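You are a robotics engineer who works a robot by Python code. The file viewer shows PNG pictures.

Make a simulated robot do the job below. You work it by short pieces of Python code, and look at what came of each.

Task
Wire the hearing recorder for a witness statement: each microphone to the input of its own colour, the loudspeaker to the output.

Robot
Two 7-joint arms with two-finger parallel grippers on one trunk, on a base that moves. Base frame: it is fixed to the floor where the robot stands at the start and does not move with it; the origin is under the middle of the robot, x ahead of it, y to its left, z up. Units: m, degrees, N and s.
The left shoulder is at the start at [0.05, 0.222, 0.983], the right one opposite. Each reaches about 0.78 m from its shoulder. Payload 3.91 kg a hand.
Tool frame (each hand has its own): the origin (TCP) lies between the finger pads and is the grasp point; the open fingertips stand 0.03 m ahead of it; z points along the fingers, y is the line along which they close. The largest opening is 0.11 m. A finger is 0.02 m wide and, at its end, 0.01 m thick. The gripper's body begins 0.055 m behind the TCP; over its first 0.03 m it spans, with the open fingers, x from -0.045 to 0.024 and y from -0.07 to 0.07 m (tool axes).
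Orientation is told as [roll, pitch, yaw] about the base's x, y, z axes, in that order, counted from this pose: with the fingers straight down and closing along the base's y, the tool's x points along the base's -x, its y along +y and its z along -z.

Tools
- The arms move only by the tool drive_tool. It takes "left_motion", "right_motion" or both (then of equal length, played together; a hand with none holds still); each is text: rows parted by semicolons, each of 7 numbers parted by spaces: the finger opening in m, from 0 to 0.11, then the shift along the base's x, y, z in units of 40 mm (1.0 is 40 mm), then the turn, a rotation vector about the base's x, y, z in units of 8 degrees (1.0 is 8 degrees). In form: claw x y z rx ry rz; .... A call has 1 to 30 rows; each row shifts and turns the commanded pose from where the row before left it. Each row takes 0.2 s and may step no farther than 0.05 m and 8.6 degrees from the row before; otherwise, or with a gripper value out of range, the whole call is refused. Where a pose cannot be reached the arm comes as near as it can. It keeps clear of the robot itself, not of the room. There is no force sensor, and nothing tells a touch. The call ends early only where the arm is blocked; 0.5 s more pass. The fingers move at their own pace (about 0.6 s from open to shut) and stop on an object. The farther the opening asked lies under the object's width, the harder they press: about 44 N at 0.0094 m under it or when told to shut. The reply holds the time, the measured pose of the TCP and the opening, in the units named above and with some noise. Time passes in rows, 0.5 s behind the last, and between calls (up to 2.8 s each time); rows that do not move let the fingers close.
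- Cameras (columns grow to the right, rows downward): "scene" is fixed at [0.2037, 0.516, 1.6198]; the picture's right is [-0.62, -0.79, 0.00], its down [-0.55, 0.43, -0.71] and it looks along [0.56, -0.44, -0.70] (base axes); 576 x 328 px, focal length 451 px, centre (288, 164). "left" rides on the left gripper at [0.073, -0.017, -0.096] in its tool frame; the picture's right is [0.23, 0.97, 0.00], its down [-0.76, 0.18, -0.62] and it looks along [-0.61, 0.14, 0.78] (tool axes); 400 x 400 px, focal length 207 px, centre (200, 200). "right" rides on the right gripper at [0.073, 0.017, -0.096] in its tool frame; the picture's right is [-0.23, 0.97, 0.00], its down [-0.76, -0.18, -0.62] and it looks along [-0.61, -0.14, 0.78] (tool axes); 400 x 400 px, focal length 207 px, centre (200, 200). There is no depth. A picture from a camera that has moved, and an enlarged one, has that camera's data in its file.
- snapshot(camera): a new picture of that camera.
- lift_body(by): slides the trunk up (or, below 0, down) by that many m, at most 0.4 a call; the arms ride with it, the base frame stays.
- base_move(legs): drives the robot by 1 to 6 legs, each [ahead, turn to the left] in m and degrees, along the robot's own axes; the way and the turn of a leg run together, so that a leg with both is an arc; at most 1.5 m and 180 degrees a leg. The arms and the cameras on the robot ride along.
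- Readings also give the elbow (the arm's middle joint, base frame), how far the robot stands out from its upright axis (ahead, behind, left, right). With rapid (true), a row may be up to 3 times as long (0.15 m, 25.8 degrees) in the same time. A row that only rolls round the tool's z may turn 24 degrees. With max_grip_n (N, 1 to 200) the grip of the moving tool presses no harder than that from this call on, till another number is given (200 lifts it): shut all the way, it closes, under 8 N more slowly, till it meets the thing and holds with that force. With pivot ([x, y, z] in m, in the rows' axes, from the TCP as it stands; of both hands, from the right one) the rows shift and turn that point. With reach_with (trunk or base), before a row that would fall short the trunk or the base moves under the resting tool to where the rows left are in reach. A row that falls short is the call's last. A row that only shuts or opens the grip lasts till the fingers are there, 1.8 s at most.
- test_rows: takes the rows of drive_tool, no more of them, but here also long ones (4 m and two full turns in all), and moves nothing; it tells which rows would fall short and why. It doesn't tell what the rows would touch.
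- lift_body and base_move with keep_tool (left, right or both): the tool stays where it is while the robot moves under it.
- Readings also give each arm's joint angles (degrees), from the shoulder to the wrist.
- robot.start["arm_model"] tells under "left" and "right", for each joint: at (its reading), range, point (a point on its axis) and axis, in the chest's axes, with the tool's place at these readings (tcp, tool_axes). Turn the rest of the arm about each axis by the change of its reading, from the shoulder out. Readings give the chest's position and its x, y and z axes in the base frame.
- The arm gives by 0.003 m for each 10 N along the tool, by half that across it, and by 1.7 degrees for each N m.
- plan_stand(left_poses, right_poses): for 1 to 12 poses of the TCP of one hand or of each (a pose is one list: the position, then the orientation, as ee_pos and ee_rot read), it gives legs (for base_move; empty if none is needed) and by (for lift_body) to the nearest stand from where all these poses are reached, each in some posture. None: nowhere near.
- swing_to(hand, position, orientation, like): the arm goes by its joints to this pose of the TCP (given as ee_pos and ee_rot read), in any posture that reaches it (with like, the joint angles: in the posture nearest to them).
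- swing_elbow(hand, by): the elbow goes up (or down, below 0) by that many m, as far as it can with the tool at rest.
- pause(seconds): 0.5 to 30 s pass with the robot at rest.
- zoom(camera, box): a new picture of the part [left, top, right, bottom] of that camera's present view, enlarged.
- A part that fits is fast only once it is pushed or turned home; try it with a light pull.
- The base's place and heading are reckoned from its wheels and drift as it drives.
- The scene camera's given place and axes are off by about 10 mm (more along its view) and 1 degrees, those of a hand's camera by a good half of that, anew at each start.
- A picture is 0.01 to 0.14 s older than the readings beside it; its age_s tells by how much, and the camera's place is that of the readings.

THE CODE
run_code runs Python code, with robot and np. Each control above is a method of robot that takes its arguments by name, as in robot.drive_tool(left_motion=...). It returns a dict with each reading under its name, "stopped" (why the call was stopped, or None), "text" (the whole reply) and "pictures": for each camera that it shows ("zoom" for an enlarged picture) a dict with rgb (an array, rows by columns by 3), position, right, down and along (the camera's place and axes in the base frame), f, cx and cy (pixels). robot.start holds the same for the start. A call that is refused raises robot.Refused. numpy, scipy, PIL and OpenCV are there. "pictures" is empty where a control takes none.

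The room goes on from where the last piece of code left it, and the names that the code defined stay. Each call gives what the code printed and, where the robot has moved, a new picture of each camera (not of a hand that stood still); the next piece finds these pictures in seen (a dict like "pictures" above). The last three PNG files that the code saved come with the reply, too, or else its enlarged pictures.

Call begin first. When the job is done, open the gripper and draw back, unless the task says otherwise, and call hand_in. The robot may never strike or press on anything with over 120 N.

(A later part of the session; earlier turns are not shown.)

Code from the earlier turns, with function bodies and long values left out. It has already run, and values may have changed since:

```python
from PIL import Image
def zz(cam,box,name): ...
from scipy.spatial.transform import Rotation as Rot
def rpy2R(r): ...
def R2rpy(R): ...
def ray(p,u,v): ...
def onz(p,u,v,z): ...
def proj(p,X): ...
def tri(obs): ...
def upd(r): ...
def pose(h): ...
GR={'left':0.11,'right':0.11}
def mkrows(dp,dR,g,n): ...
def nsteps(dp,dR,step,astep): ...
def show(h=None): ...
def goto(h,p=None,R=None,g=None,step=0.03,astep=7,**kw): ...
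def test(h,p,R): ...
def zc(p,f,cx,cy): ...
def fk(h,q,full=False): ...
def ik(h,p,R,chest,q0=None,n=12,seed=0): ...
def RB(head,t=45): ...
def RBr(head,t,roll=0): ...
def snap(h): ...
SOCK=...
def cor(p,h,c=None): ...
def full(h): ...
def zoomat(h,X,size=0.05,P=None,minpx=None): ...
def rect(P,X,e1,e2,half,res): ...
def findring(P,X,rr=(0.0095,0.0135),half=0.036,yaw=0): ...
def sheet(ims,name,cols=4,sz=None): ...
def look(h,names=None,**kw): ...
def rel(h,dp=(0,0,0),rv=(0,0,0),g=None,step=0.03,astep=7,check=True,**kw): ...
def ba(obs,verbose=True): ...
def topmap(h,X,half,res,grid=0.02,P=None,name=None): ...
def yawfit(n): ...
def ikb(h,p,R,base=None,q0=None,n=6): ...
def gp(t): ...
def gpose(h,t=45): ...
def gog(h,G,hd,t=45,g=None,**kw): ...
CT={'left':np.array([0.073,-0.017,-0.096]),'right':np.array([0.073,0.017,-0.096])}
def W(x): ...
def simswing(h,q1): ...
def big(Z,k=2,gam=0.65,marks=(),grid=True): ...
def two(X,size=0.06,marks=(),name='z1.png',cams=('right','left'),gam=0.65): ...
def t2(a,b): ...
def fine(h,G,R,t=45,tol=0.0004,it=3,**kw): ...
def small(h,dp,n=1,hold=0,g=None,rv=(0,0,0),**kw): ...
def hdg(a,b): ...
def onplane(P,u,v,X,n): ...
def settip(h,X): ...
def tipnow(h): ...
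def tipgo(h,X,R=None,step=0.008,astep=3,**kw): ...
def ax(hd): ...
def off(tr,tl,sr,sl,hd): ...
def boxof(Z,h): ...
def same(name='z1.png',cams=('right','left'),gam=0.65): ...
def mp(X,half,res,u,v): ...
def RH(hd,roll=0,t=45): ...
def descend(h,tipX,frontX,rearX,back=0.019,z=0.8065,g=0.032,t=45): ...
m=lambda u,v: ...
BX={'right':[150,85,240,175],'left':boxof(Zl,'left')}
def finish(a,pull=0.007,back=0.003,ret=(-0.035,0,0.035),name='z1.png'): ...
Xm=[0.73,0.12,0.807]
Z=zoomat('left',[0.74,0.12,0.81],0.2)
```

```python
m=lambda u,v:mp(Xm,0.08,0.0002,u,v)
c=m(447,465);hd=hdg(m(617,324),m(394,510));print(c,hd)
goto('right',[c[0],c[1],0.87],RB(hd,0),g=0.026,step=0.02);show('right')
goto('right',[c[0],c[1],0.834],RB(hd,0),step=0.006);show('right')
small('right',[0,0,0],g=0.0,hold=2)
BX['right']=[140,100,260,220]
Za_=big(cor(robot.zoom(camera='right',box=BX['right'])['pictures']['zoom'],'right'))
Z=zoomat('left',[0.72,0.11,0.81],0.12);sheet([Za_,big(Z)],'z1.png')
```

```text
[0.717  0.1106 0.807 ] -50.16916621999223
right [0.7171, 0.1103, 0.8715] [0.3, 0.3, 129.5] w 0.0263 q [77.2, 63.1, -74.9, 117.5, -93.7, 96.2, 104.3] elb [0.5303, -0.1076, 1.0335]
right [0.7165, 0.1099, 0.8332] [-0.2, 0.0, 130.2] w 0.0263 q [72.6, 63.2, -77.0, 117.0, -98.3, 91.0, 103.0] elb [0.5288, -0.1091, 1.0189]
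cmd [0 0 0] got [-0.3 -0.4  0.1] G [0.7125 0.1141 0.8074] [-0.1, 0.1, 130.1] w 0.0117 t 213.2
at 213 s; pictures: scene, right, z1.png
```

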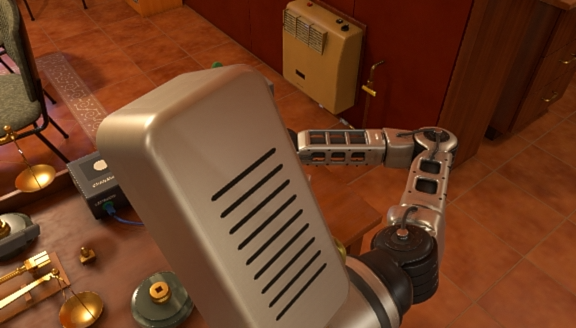

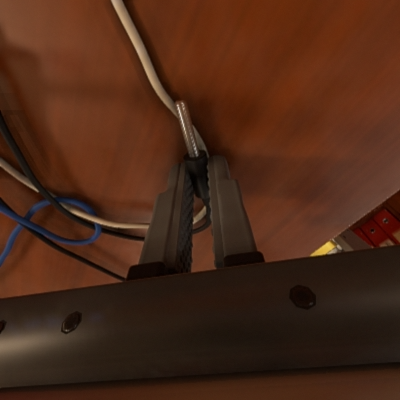

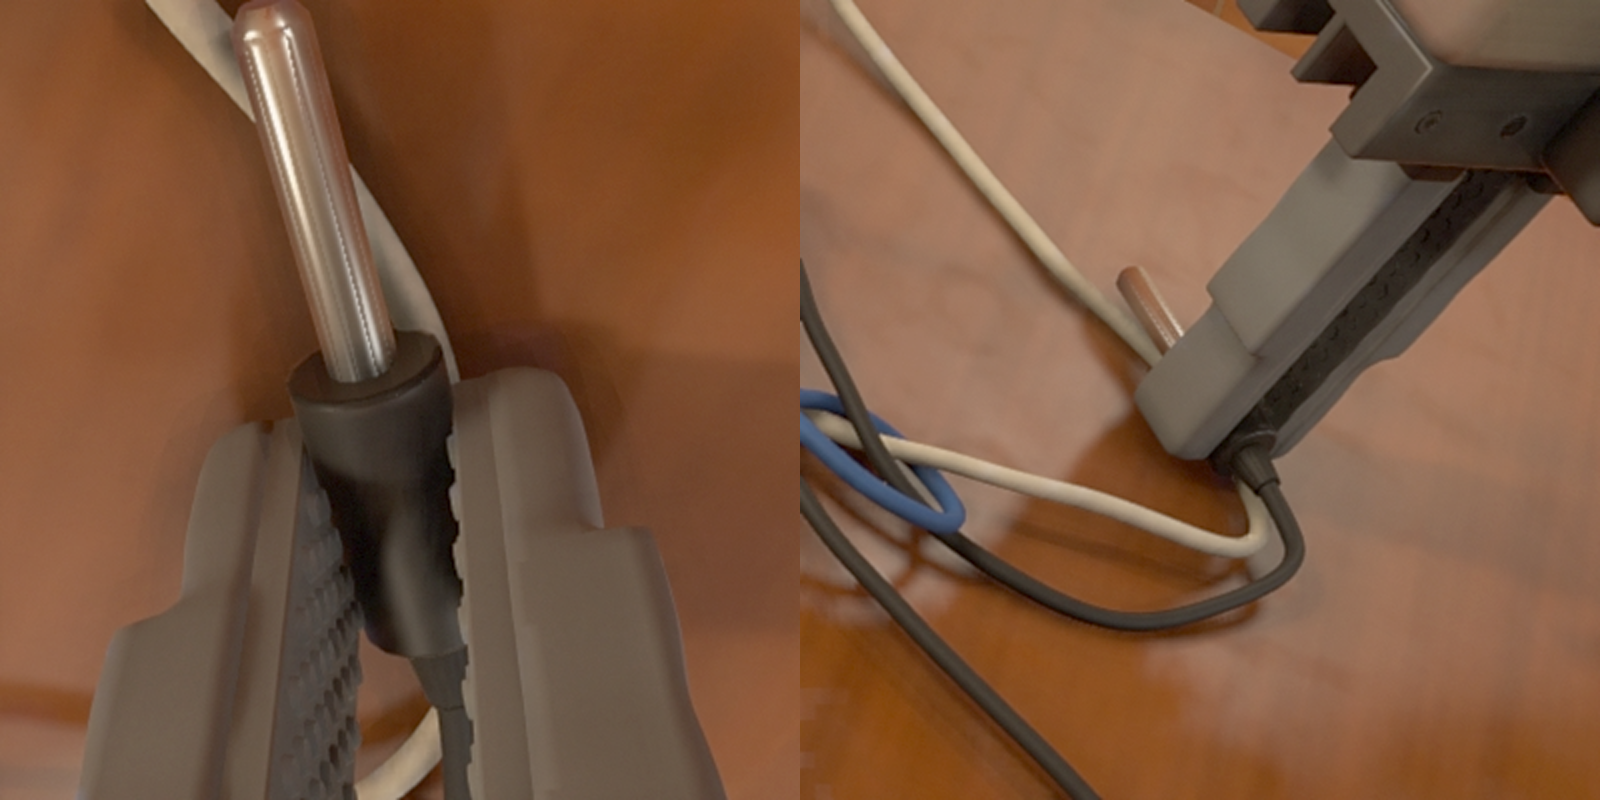

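```python
small('right',[0.003,0.003,0.008],n=2)
goto('right',[0.762,0.122,0.842],RB(-5,0),step=0.008,astep=5);show('right')
Za_=big(cor(robot.zoom(camera='right',box=[110,60,290,240])['pictures']['zoom'],'right'))
Z=zoomat('left',[0.76,0.12,0.81],0.16);sheet([Za_,big(Z)],'z1.png')
```

```text
cmd [3. 3. 8.] got [3.  3.8 8.7] G [0.7155 0.1179 0.8161] [-0.2, 0.1, 130.2] w 0.0117 t 213.9
right [0.764, 0.1218, 0.8417] [0.0, -0.4, 175.2] w 0.0117 q [76.7, 55.2, -79.0, 105.5, -97.0, 92.3, 54.7] elb [0.5654, -0.0861, 1.0211]
at 216 s; pictures: scene, right, z1.png
```

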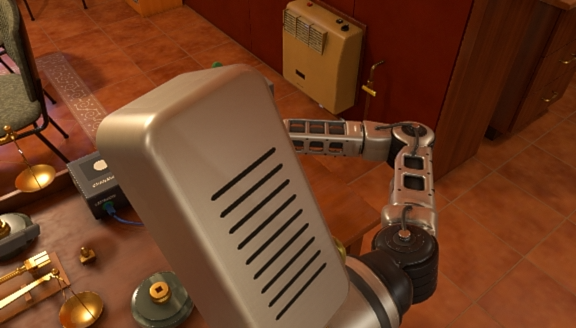

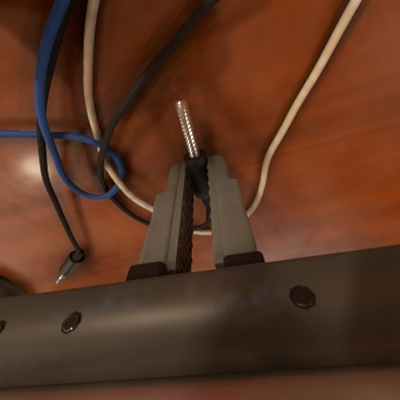

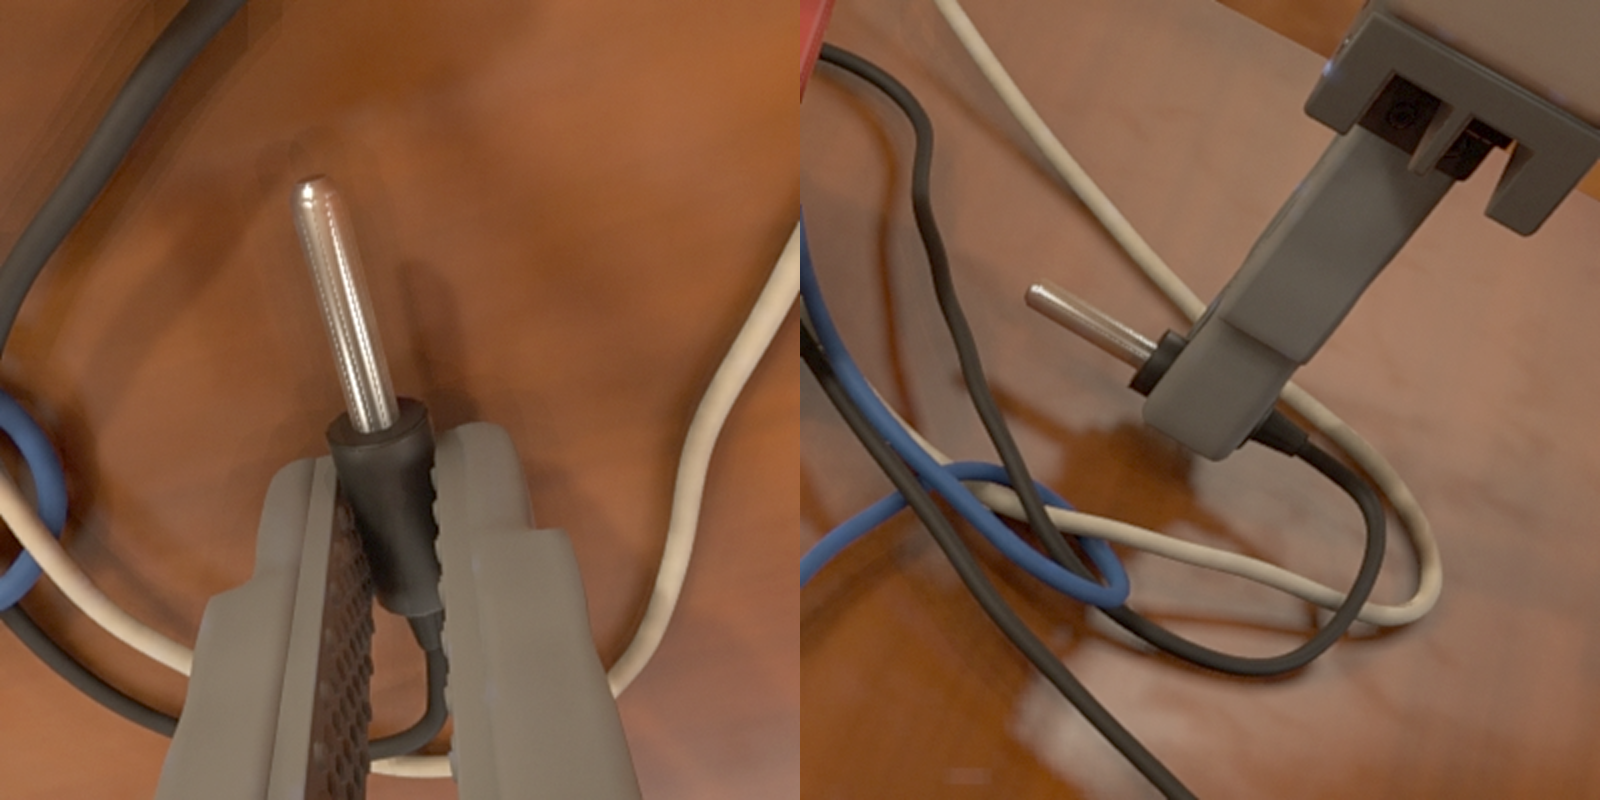

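```python
def path(h,poses,g):
    p,R=pose(h);rows=[]
    for q,Q in poses:
        rows+=mkrows(q-p,Q@R.T,g,1);p,R=q,Q
    t=robot.test_rows(**{h+'_motion':';'.join(rows)})['text']
    if 'every row is in reach' not in t: raise RuntimeError(t)
    GR[h]=g
    r=upd(robot.drive_tool(**{h+'_motion':';'.join(rows)}))
    if 'short' in r['text']:print(r['text'])
small('right',[0,0,-0.0085],n=3,hold=1)
small('right',[0,0,0],g=0.016,hold=1)
G0=gpose('right',0)[0];print(G0)
G1=G0+0.005*ax(-5);G1[2]=0.8068
ps=[]
for s in np.linspace(0,1,11)[1:]:
    t=45*s;R=RB(-5,t);ps.append((G0+(G1-G0)*min(1,2*s)-R@gp(t),R))
path('right',ps,0.016);show('right');print(gpose('right')[0])
Zr,Zl=two(G1+0.018*ax(-5),size=0.085)
```

```text
cmd [ 0.   0.  -8.5] got [ 0.5  0.3 -8.3] G [0.7585 0.1226 0.8075] [0.0, -0.3, 175.0] w 0.0117 t 217.0
cmd [0 0 0] got [-0.7 -0.1 -1.1] G [0.7578 0.1225 0.8064] [0.0, -0.3, 175.0] w 0.0159 t 217.8
[0.7537 0.1229 0.8082]
right [0.7439, 0.1237, 0.8286] [-0.2, 45.0, 174.8] w 0.0159 q [61.5, 69.8, -84.2, 137.5, -157.1, 73.6, 83.5] elb [0.4882, -0.1243, 1.0066]
[0.758  0.1225 0.8061]
at 220 s; pictures: scene, right, z1.png
```

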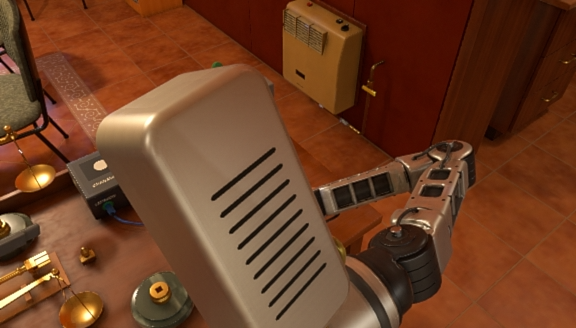

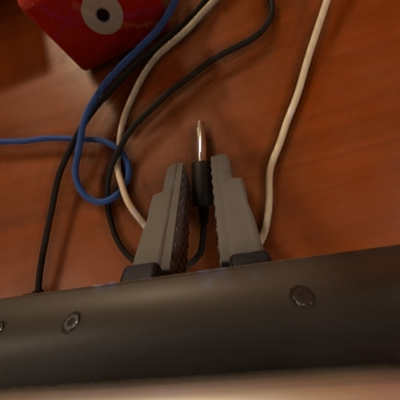

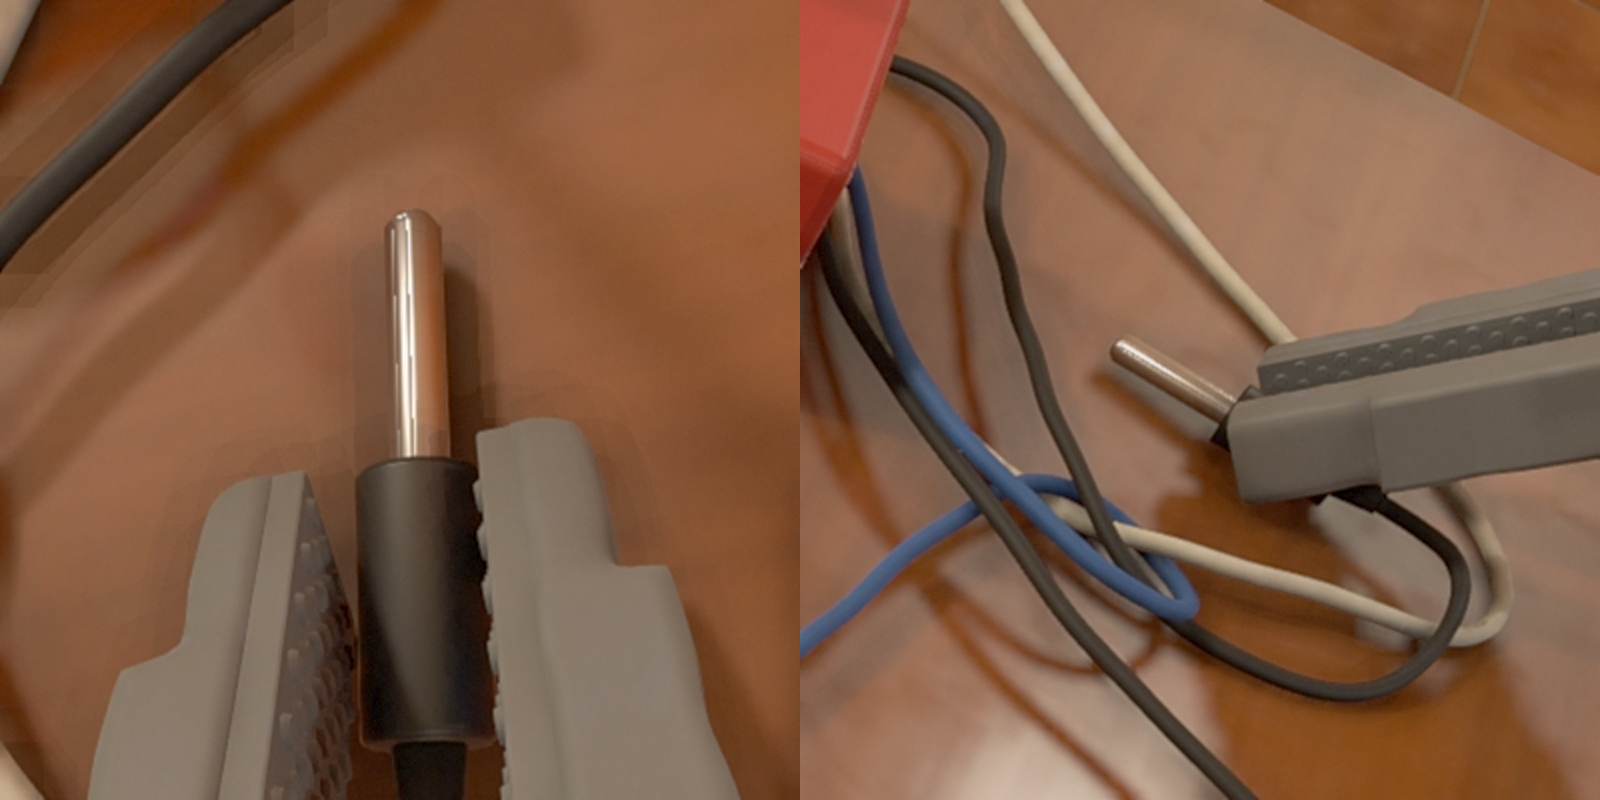

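```python
small('right',-0.008*ax(-8)+[0,0,0.0003],n=3,hold=1)
small('right',[0,0,0],g=0.0,hold=2)
BX['right']=[150,95,250,195]
Zr=cor(robot.zoom(camera='right',box=BX['right'])['pictures']['zoom'],'right');P0=pose('right')
Zl=zoomat('left',gpose('right')[0]+[0.02,0,0],0.08);sheet([big(Zr),big(Zl)],'z1.png')
```

```text
cmd [-7.9  1.1  0.3] got [-8.   0.2  0.9] G [0.75   0.1227 0.807 ] [-0.3, 44.9, 174.7] w 0.0159 t 221.3
cmd [0 0 0] got [0.1 0.  0.1] G [0.7501 0.1227 0.8071] [-0.3, 44.9, 174.7] w 0.0116 t 222.4
at 222 s; pictures: scene, right, z1.png
```

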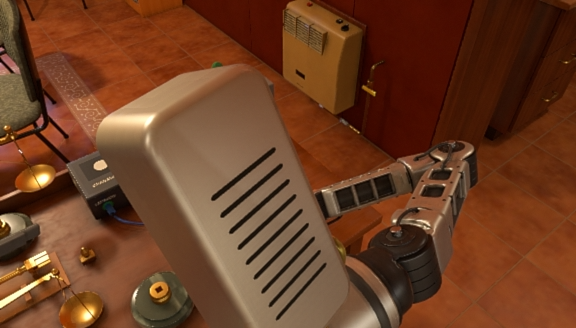

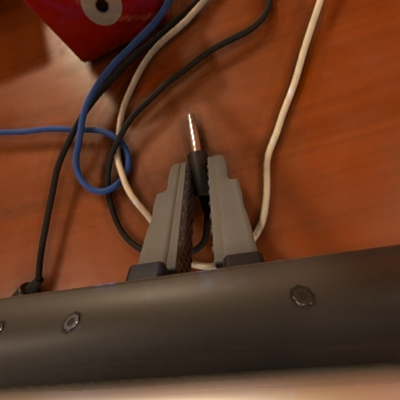

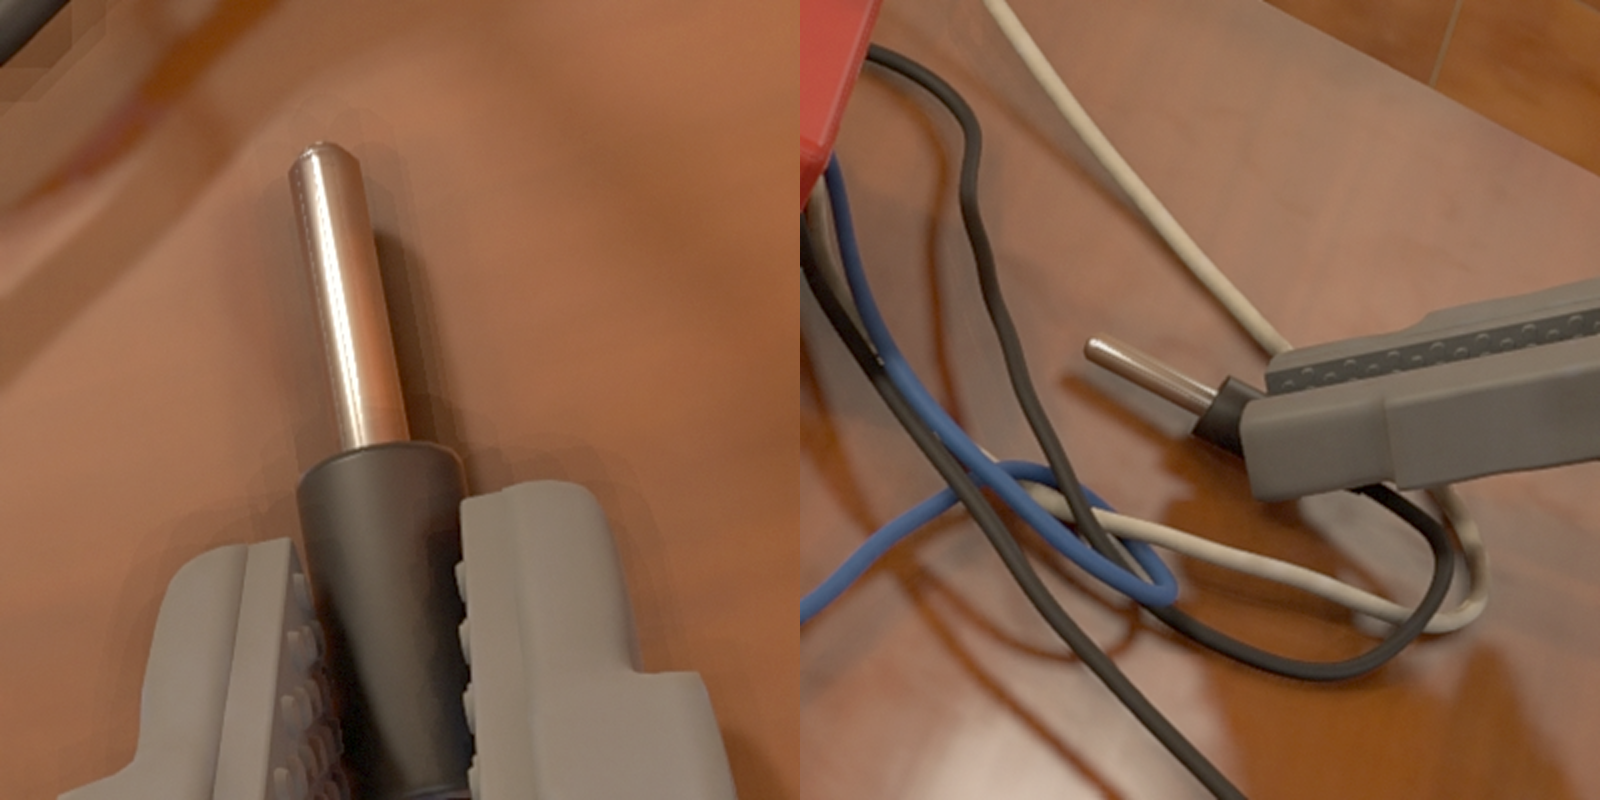

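```python
small('right',[0.01,0.005,0.035],n=4)
HD=5.5
gog('right',[0.80,0.147,0.845],HD,step=0.01,astep=3);show('right')
goto('left',[0.86,0.57,1.09]);R=RB(-62,70);pL=np.array([0.755,0.45,1.05])-R@CT['left'];print(pL)
goto('left',pL+[0,0,0.12],R);show('left');goto('left',pL,R);show('left')
upd(robot.pause(seconds=0.5))
Zr,Zl=two(SOCK['rmic']-[0.022,0,0],size=0.11,name='z1.png',gam=0.6)
```

```text
cmd [10.  5. 35.] got [10.8  4.2 35.1] G [0.7609 0.1269 0.8422] [-0.3, 44.9, 174.7] w 0.0116 t 223.7
right [0.7858, 0.1474, 0.8683] [-0.1, 45.2, -174.2] w 0.0116 q [69.0, 66.7, -80.8, 131.3, -144.1, 66.7, 68.4] elb [0.5103, -0.1166, 1.0186]
[0.7706 0.3844 0.9486]
left [0.7716, 0.3822, 1.0702] [0.2, 70.1, 118.3] w 0.1097 q [94.3, 49.4, -79.8, 121.6, -100.3, 31.7, 20.9] elb [0.5839, 0.8046, 1.081]
left [0.7689, 0.3867, 0.947] [-0.1, 69.8, 117.9] w 0.1097 q [75.8, 50.6, -84.3, 122.6, -123.2, 22.4, 24.4] elb [0.5754, 0.8119, 1.0177]
at 230 s; pictures: scene, right, left, z1.png
```

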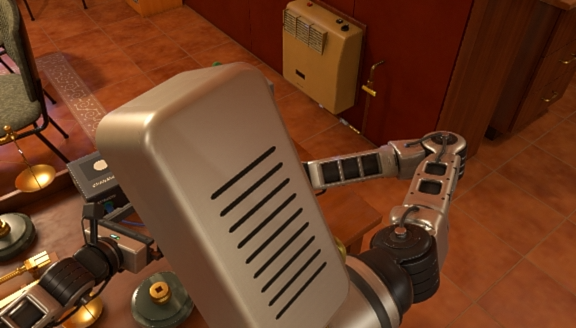

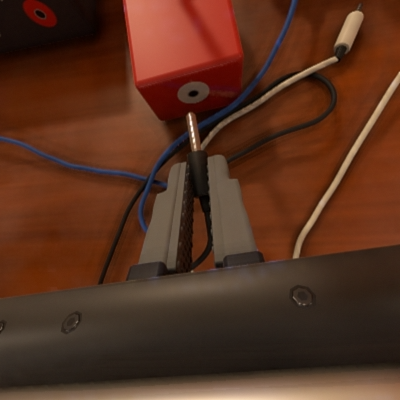

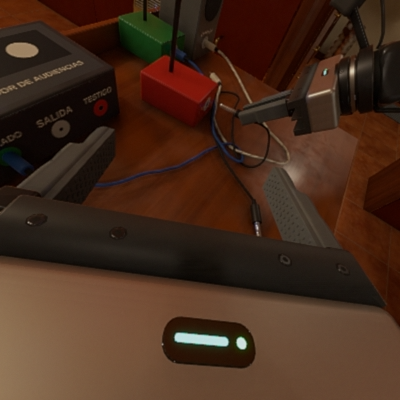

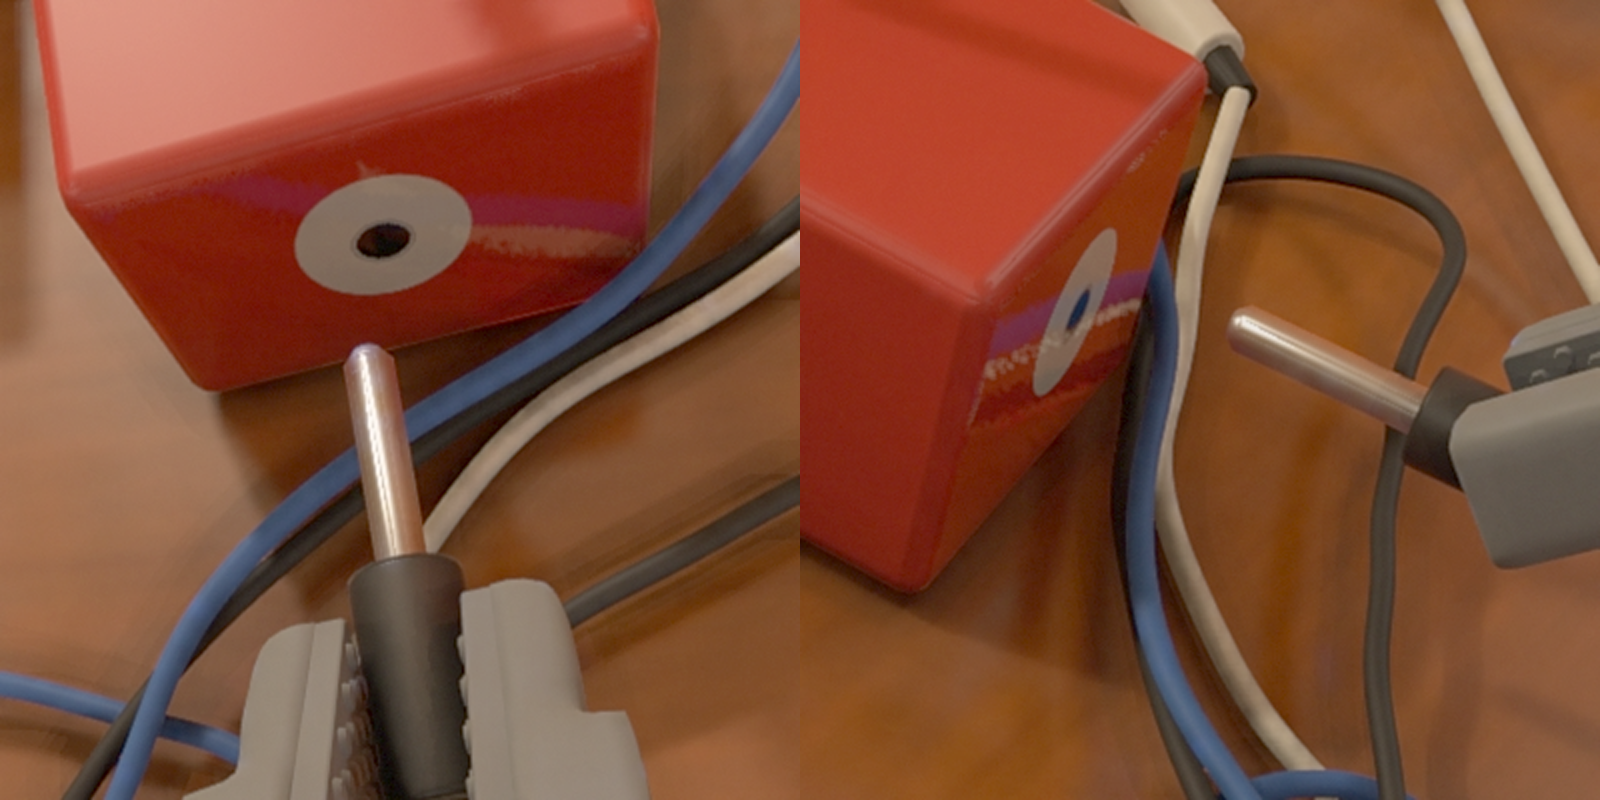

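```python
tip,so=off((370,370),(1250,330),(384,240),(1079,311),HD)
bf,e=t2((406,575),(1425,413));print(bf,e,'plug heading',hdg(tip,bf),'pitch',np.degrees(np.arcsin((tip-bf)[2]/np.linalg.norm(tip-bf))))
a_=onz(Zr,215/2,391/2,0.80);b_=onz(Zr,580/2,304/2,0.80);print(a_,b_,hdg(a_,b_)-90)
a_=onz(Zr,100/2,185/2,0.855);b_=onz(Zr,640/2,34/2,0.855);print(a_,b_,hdg(a_,b_)-90)
# pin direction from its silhouette lines in both views
def plane(P,a,b):
    n=np.cross(ray(P,*a)[1],ray(P,*b)[1]);return n/np.linalg.norm(n)
def axis2(r1,r2,l1,l2):
    d=np.cross(plane(Zr,np.array(r1)/2,np.array(r2)/2),plane(Zl,(np.array(l1)-[800,0])/2,(np.array(l2)-[800,0])/2));d/=np.linalg.norm(d);d*=np.sign(d[0])
    print('axis heading %.1f pitch %.1f'%(np.degrees(np.arctan2(d[1],d[0])),np.degrees(np.arcsin(d[2]))));return d
axis2((370,370),(400,552),(1250,330),(1416,408))
for pt in [(500,372),(400,425),(300,500)]:
    best=min(((np.abs(np.array(t2(pt,q)[1])).sum(),t2(pt,q)[0]) for q in [(1160,280),(1163,320),(1161,360),(1156,400),(1150,440),(1145,480),(1141,520),(1142,560),(1146,600)]),key=lambda x:x[0]);print('blue',best)
```

```text
tip [0.8455 0.1548 0.8459] [array([0.1, 1.2]), array([-0.6, -0.9])] sock [0.8711 0.1539 0.8336] [array([0.1, 0.8]), array([-0.3, -0.6])]
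ahead 25.35 left -3.37 up -12.29 mm
[0.8185 0.1518 0.8469] [array([0.1, 0.5]), array([-0.3, -0.3])] plug heading 6.374776719390006 pitch -2.194737247759328
[0.872 0.19  0.8  ] [0.8778 0.1273 0.8   ] 5.264697012448906
[0.8699 0.1856 0.855 ] [0.8767 0.1193 0.855 ] 5.867745304097298
axis heading 5.9 pitch -3.0
blue (np.float64(7.200000000000001), array([0.8596, 0.1403, 0.8174]))
blue (np.float64(1.6), array([0.8527, 0.1559, 0.8166]))
blue (np.float64(2.3), array([0.8434, 0.1719, 0.8168]))
at 230 s; pictures: none, as the robot has not moved
```

```python
def align(tip,so,HD,ph,pp,gap=0.007):
    settip('right',tip);p,R=pose('right')
    l=np.array([-np.sin(np.radians(ph)),np.cos(np.radians(ph)),0])
    R2=Rot.from_euler('z',HD-ph,degrees=True).as_matrix()@Rot.from_rotvec(l*pp,degrees=True).as_matrix()@R
    tipgo('right',so-gap*ax(HD),R2,step=0.006);small('right',[0,0,0],hold=1)
HD=5.5;a=ax(HD)
align(tip,so,HD,6.1,-2.6)
Zr,Zl=two(so-0.01*a,size=0.045,gam=0.6)
```

```text
tip [0.8644 0.1537 0.8324] [0.1, 47.6, -174.9] w 0.0115
cmd [0 0 0] got [-0.1 -0.1 -0.1] G [0.8184 0.1482 0.8303] [0.0, 47.6, -175.0] w 0.0115 t 231.4
at 231 s; pictures: scene, right, z1.png
```

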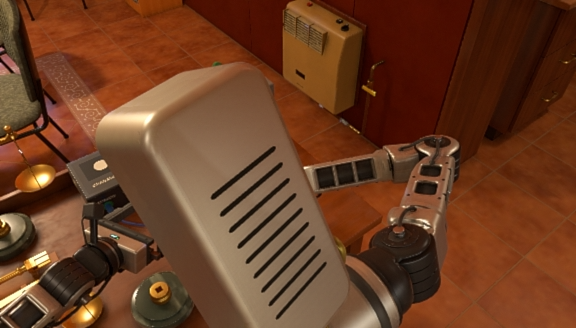

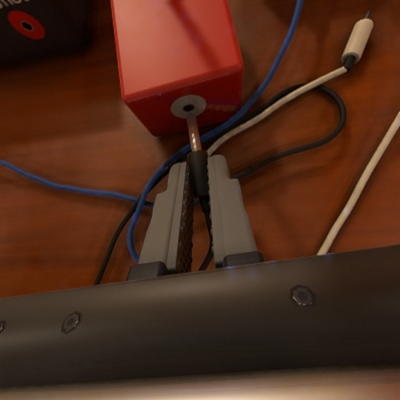

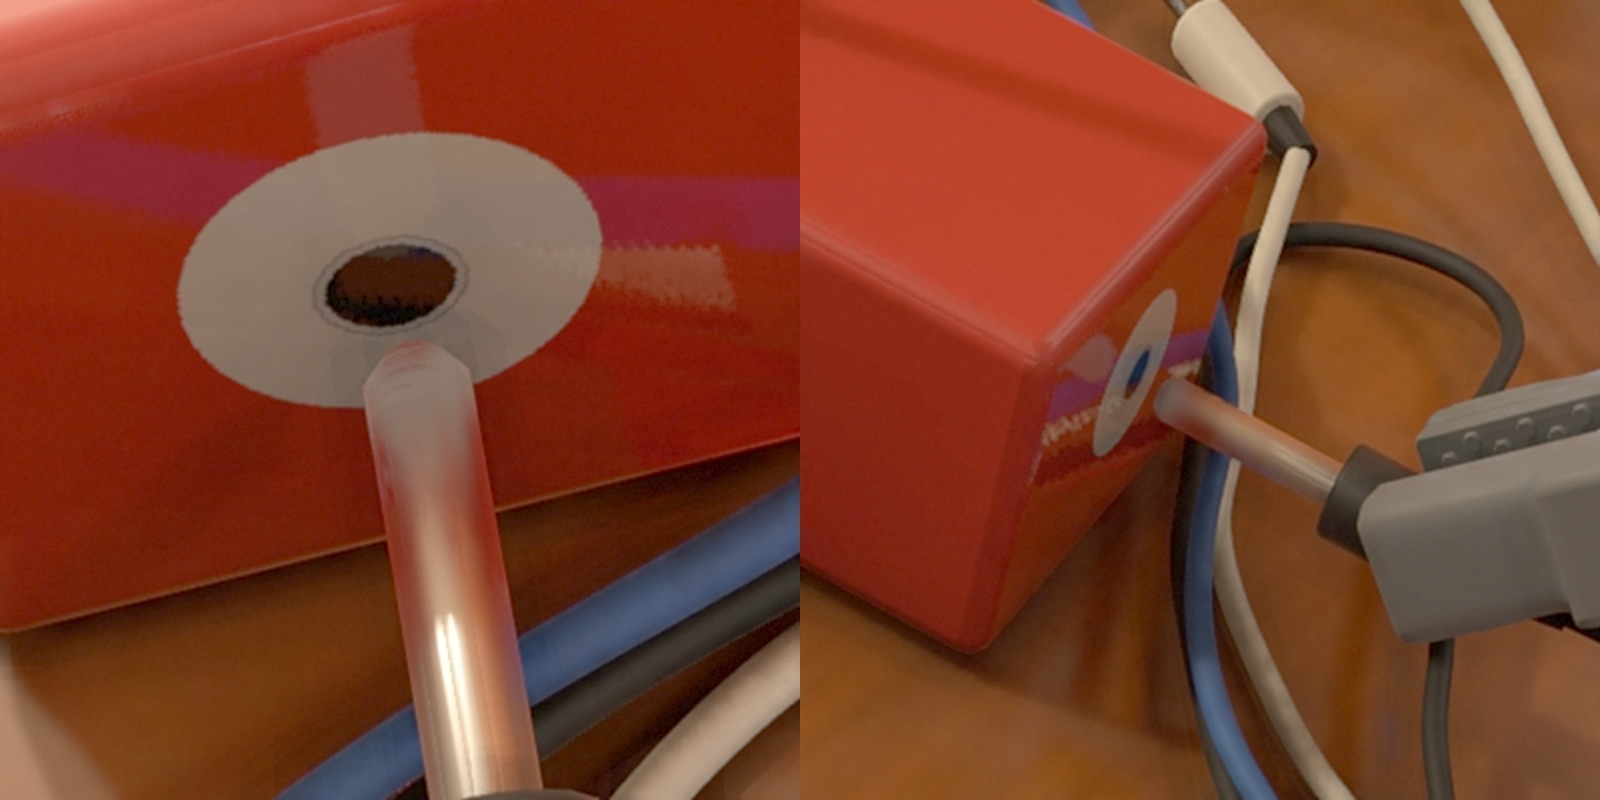

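```python
tip,so=off((419,395),(1176,402),(391,285),(1138,373),HD)
axis2((419,395),(485,760),(1176,402),(1330,485))
d=so-tip;lat=d-a*(d@a)
small('right',lat+0.001*a,n=2,hold=1)
small('right',0.009*a,n=5,hold=1)
BX={'right':[150,85,240,175],'left':boxof(Zl,'left')}
Zr,Zl=same('z1.png',gam=0.6)
```

```text
tip [0.8642 0.1523 0.8308] [array([-0.6, -5.9]), array([1.2, 2. ])] sock [0.8707 0.1533 0.8321] [array([-0.7, -7.3]), array([1.4, 2.5])]
ahead 6.52 left 0.35 up 1.35 mm
axis heading 5.9 pitch 0.3
cmd [1.  0.4 1.4] got [ 0.4 -1.   2.9] G [0.8188 0.1472 0.8332] [0.0, 47.6, -174.9] w 0.0115 t 232.1
cmd [9.  0.9 0. ] got [ 7.5  1.7 -3. ] G [0.8262 0.149  0.8302] [-0.2, 47.5, -174.8] w 0.0115 t 233.4
at 233 s; pictures: scene, right, z1.png
```

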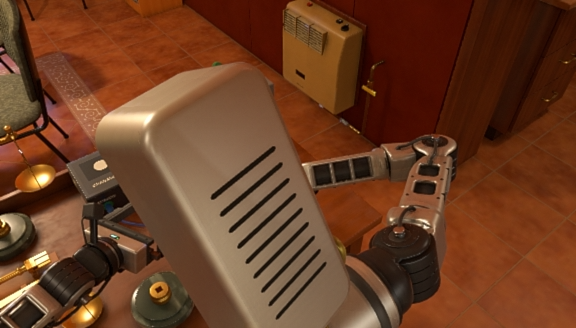

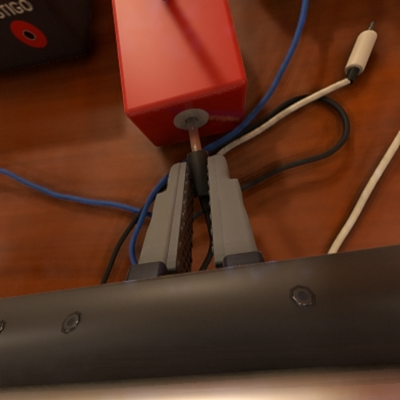

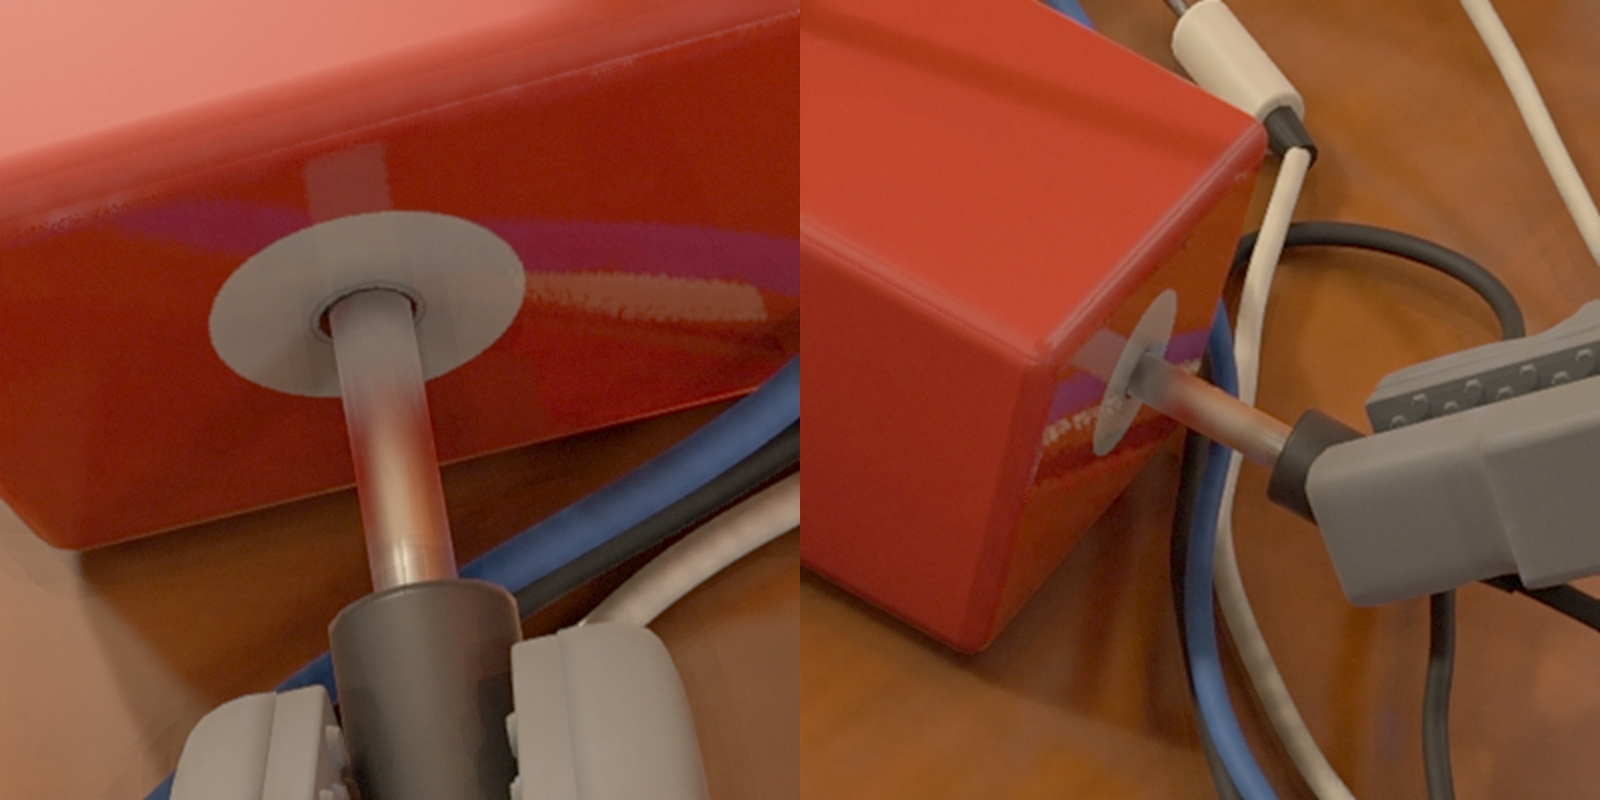

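```python
small('right',0.018*a,n=10,hold=1)
Zr,Zl=same('z1.png',gam=0.6)
BX['right']=[162,118,229,185]
small('right',0.009*a,n=6,hold=1)
Zr,Zl=same('z2.png',gam=0.6)
```

```text
cmd [17.9  1.7  0. ] got [16.2 -0.1  0.3] G [0.8424 0.1489 0.8305] [0.2, 47.2, -174.8] w 0.0115 t 235.9
cmd [9.  0.9 0. ] got [7.1 3.2 0.4] G [0.8496 0.152  0.8309] [0.1, 47.3, -174.7] w 0.0115 t 237.4
at 237 s; pictures: scene, right, z1.png, z2.png
```

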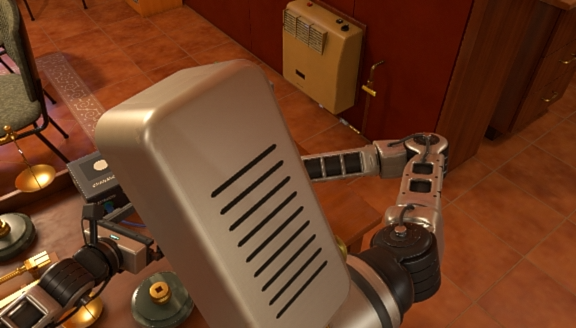

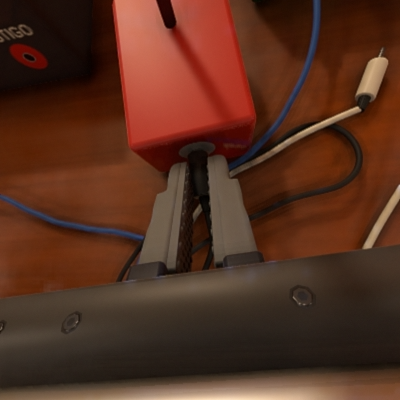

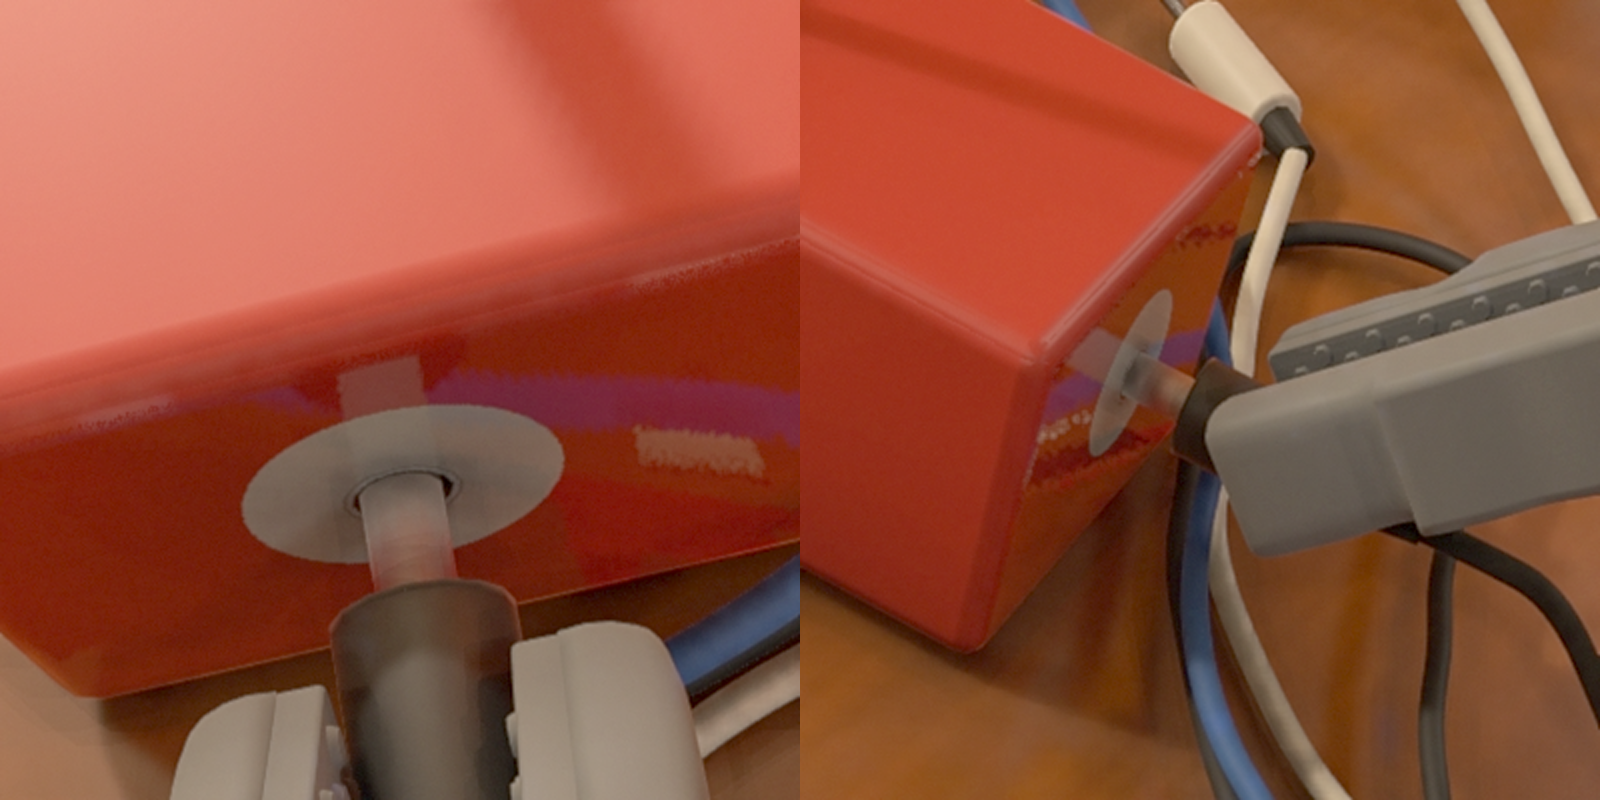

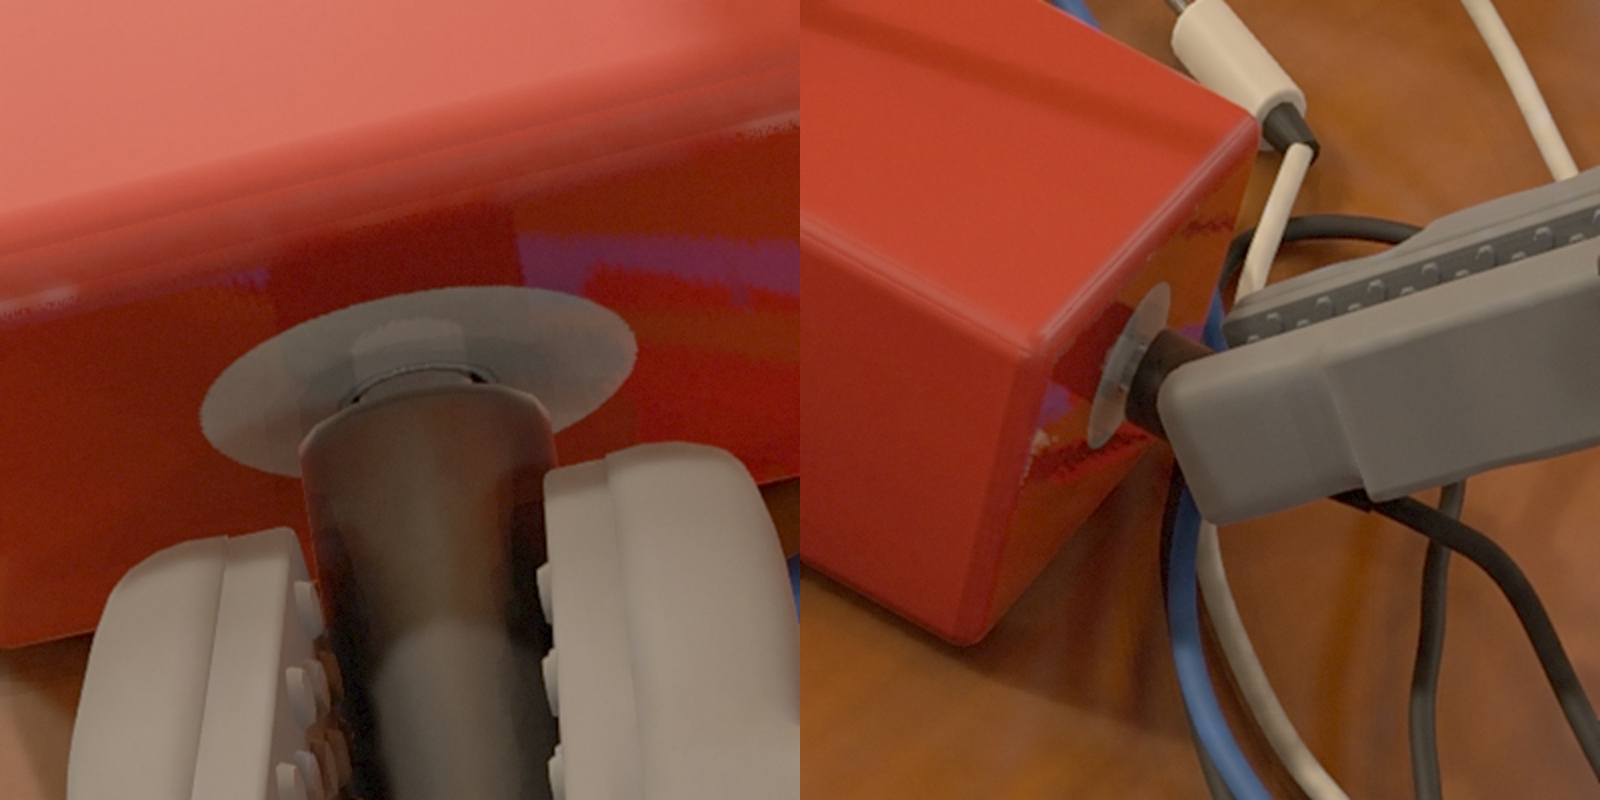

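```python
small('right',0.0035*a,n=3,hold=1)
Zr,Zl=same('z1.png',gam=0.55)
small('right',0.002*a,n=3,hold=1)
Zr,Zl=same('z2.png',gam=0.55)
```

```text
cmd [3.5 0.3 0. ] got [ 4.7 -1.1 -0. ] G [0.8542 0.1509 0.8309] [0.2, 47.2, -174.7] w 0.0115 t 238.4
cmd [2.  0.2 0. ] got [ 2.1  0.7 -0.4] G [0.8563 0.1516 0.8304] [0.1, 47.1, -174.8] w 0.0115 t 239.4
at 240 s; pictures: scene, right, z1.png, z2.png
```

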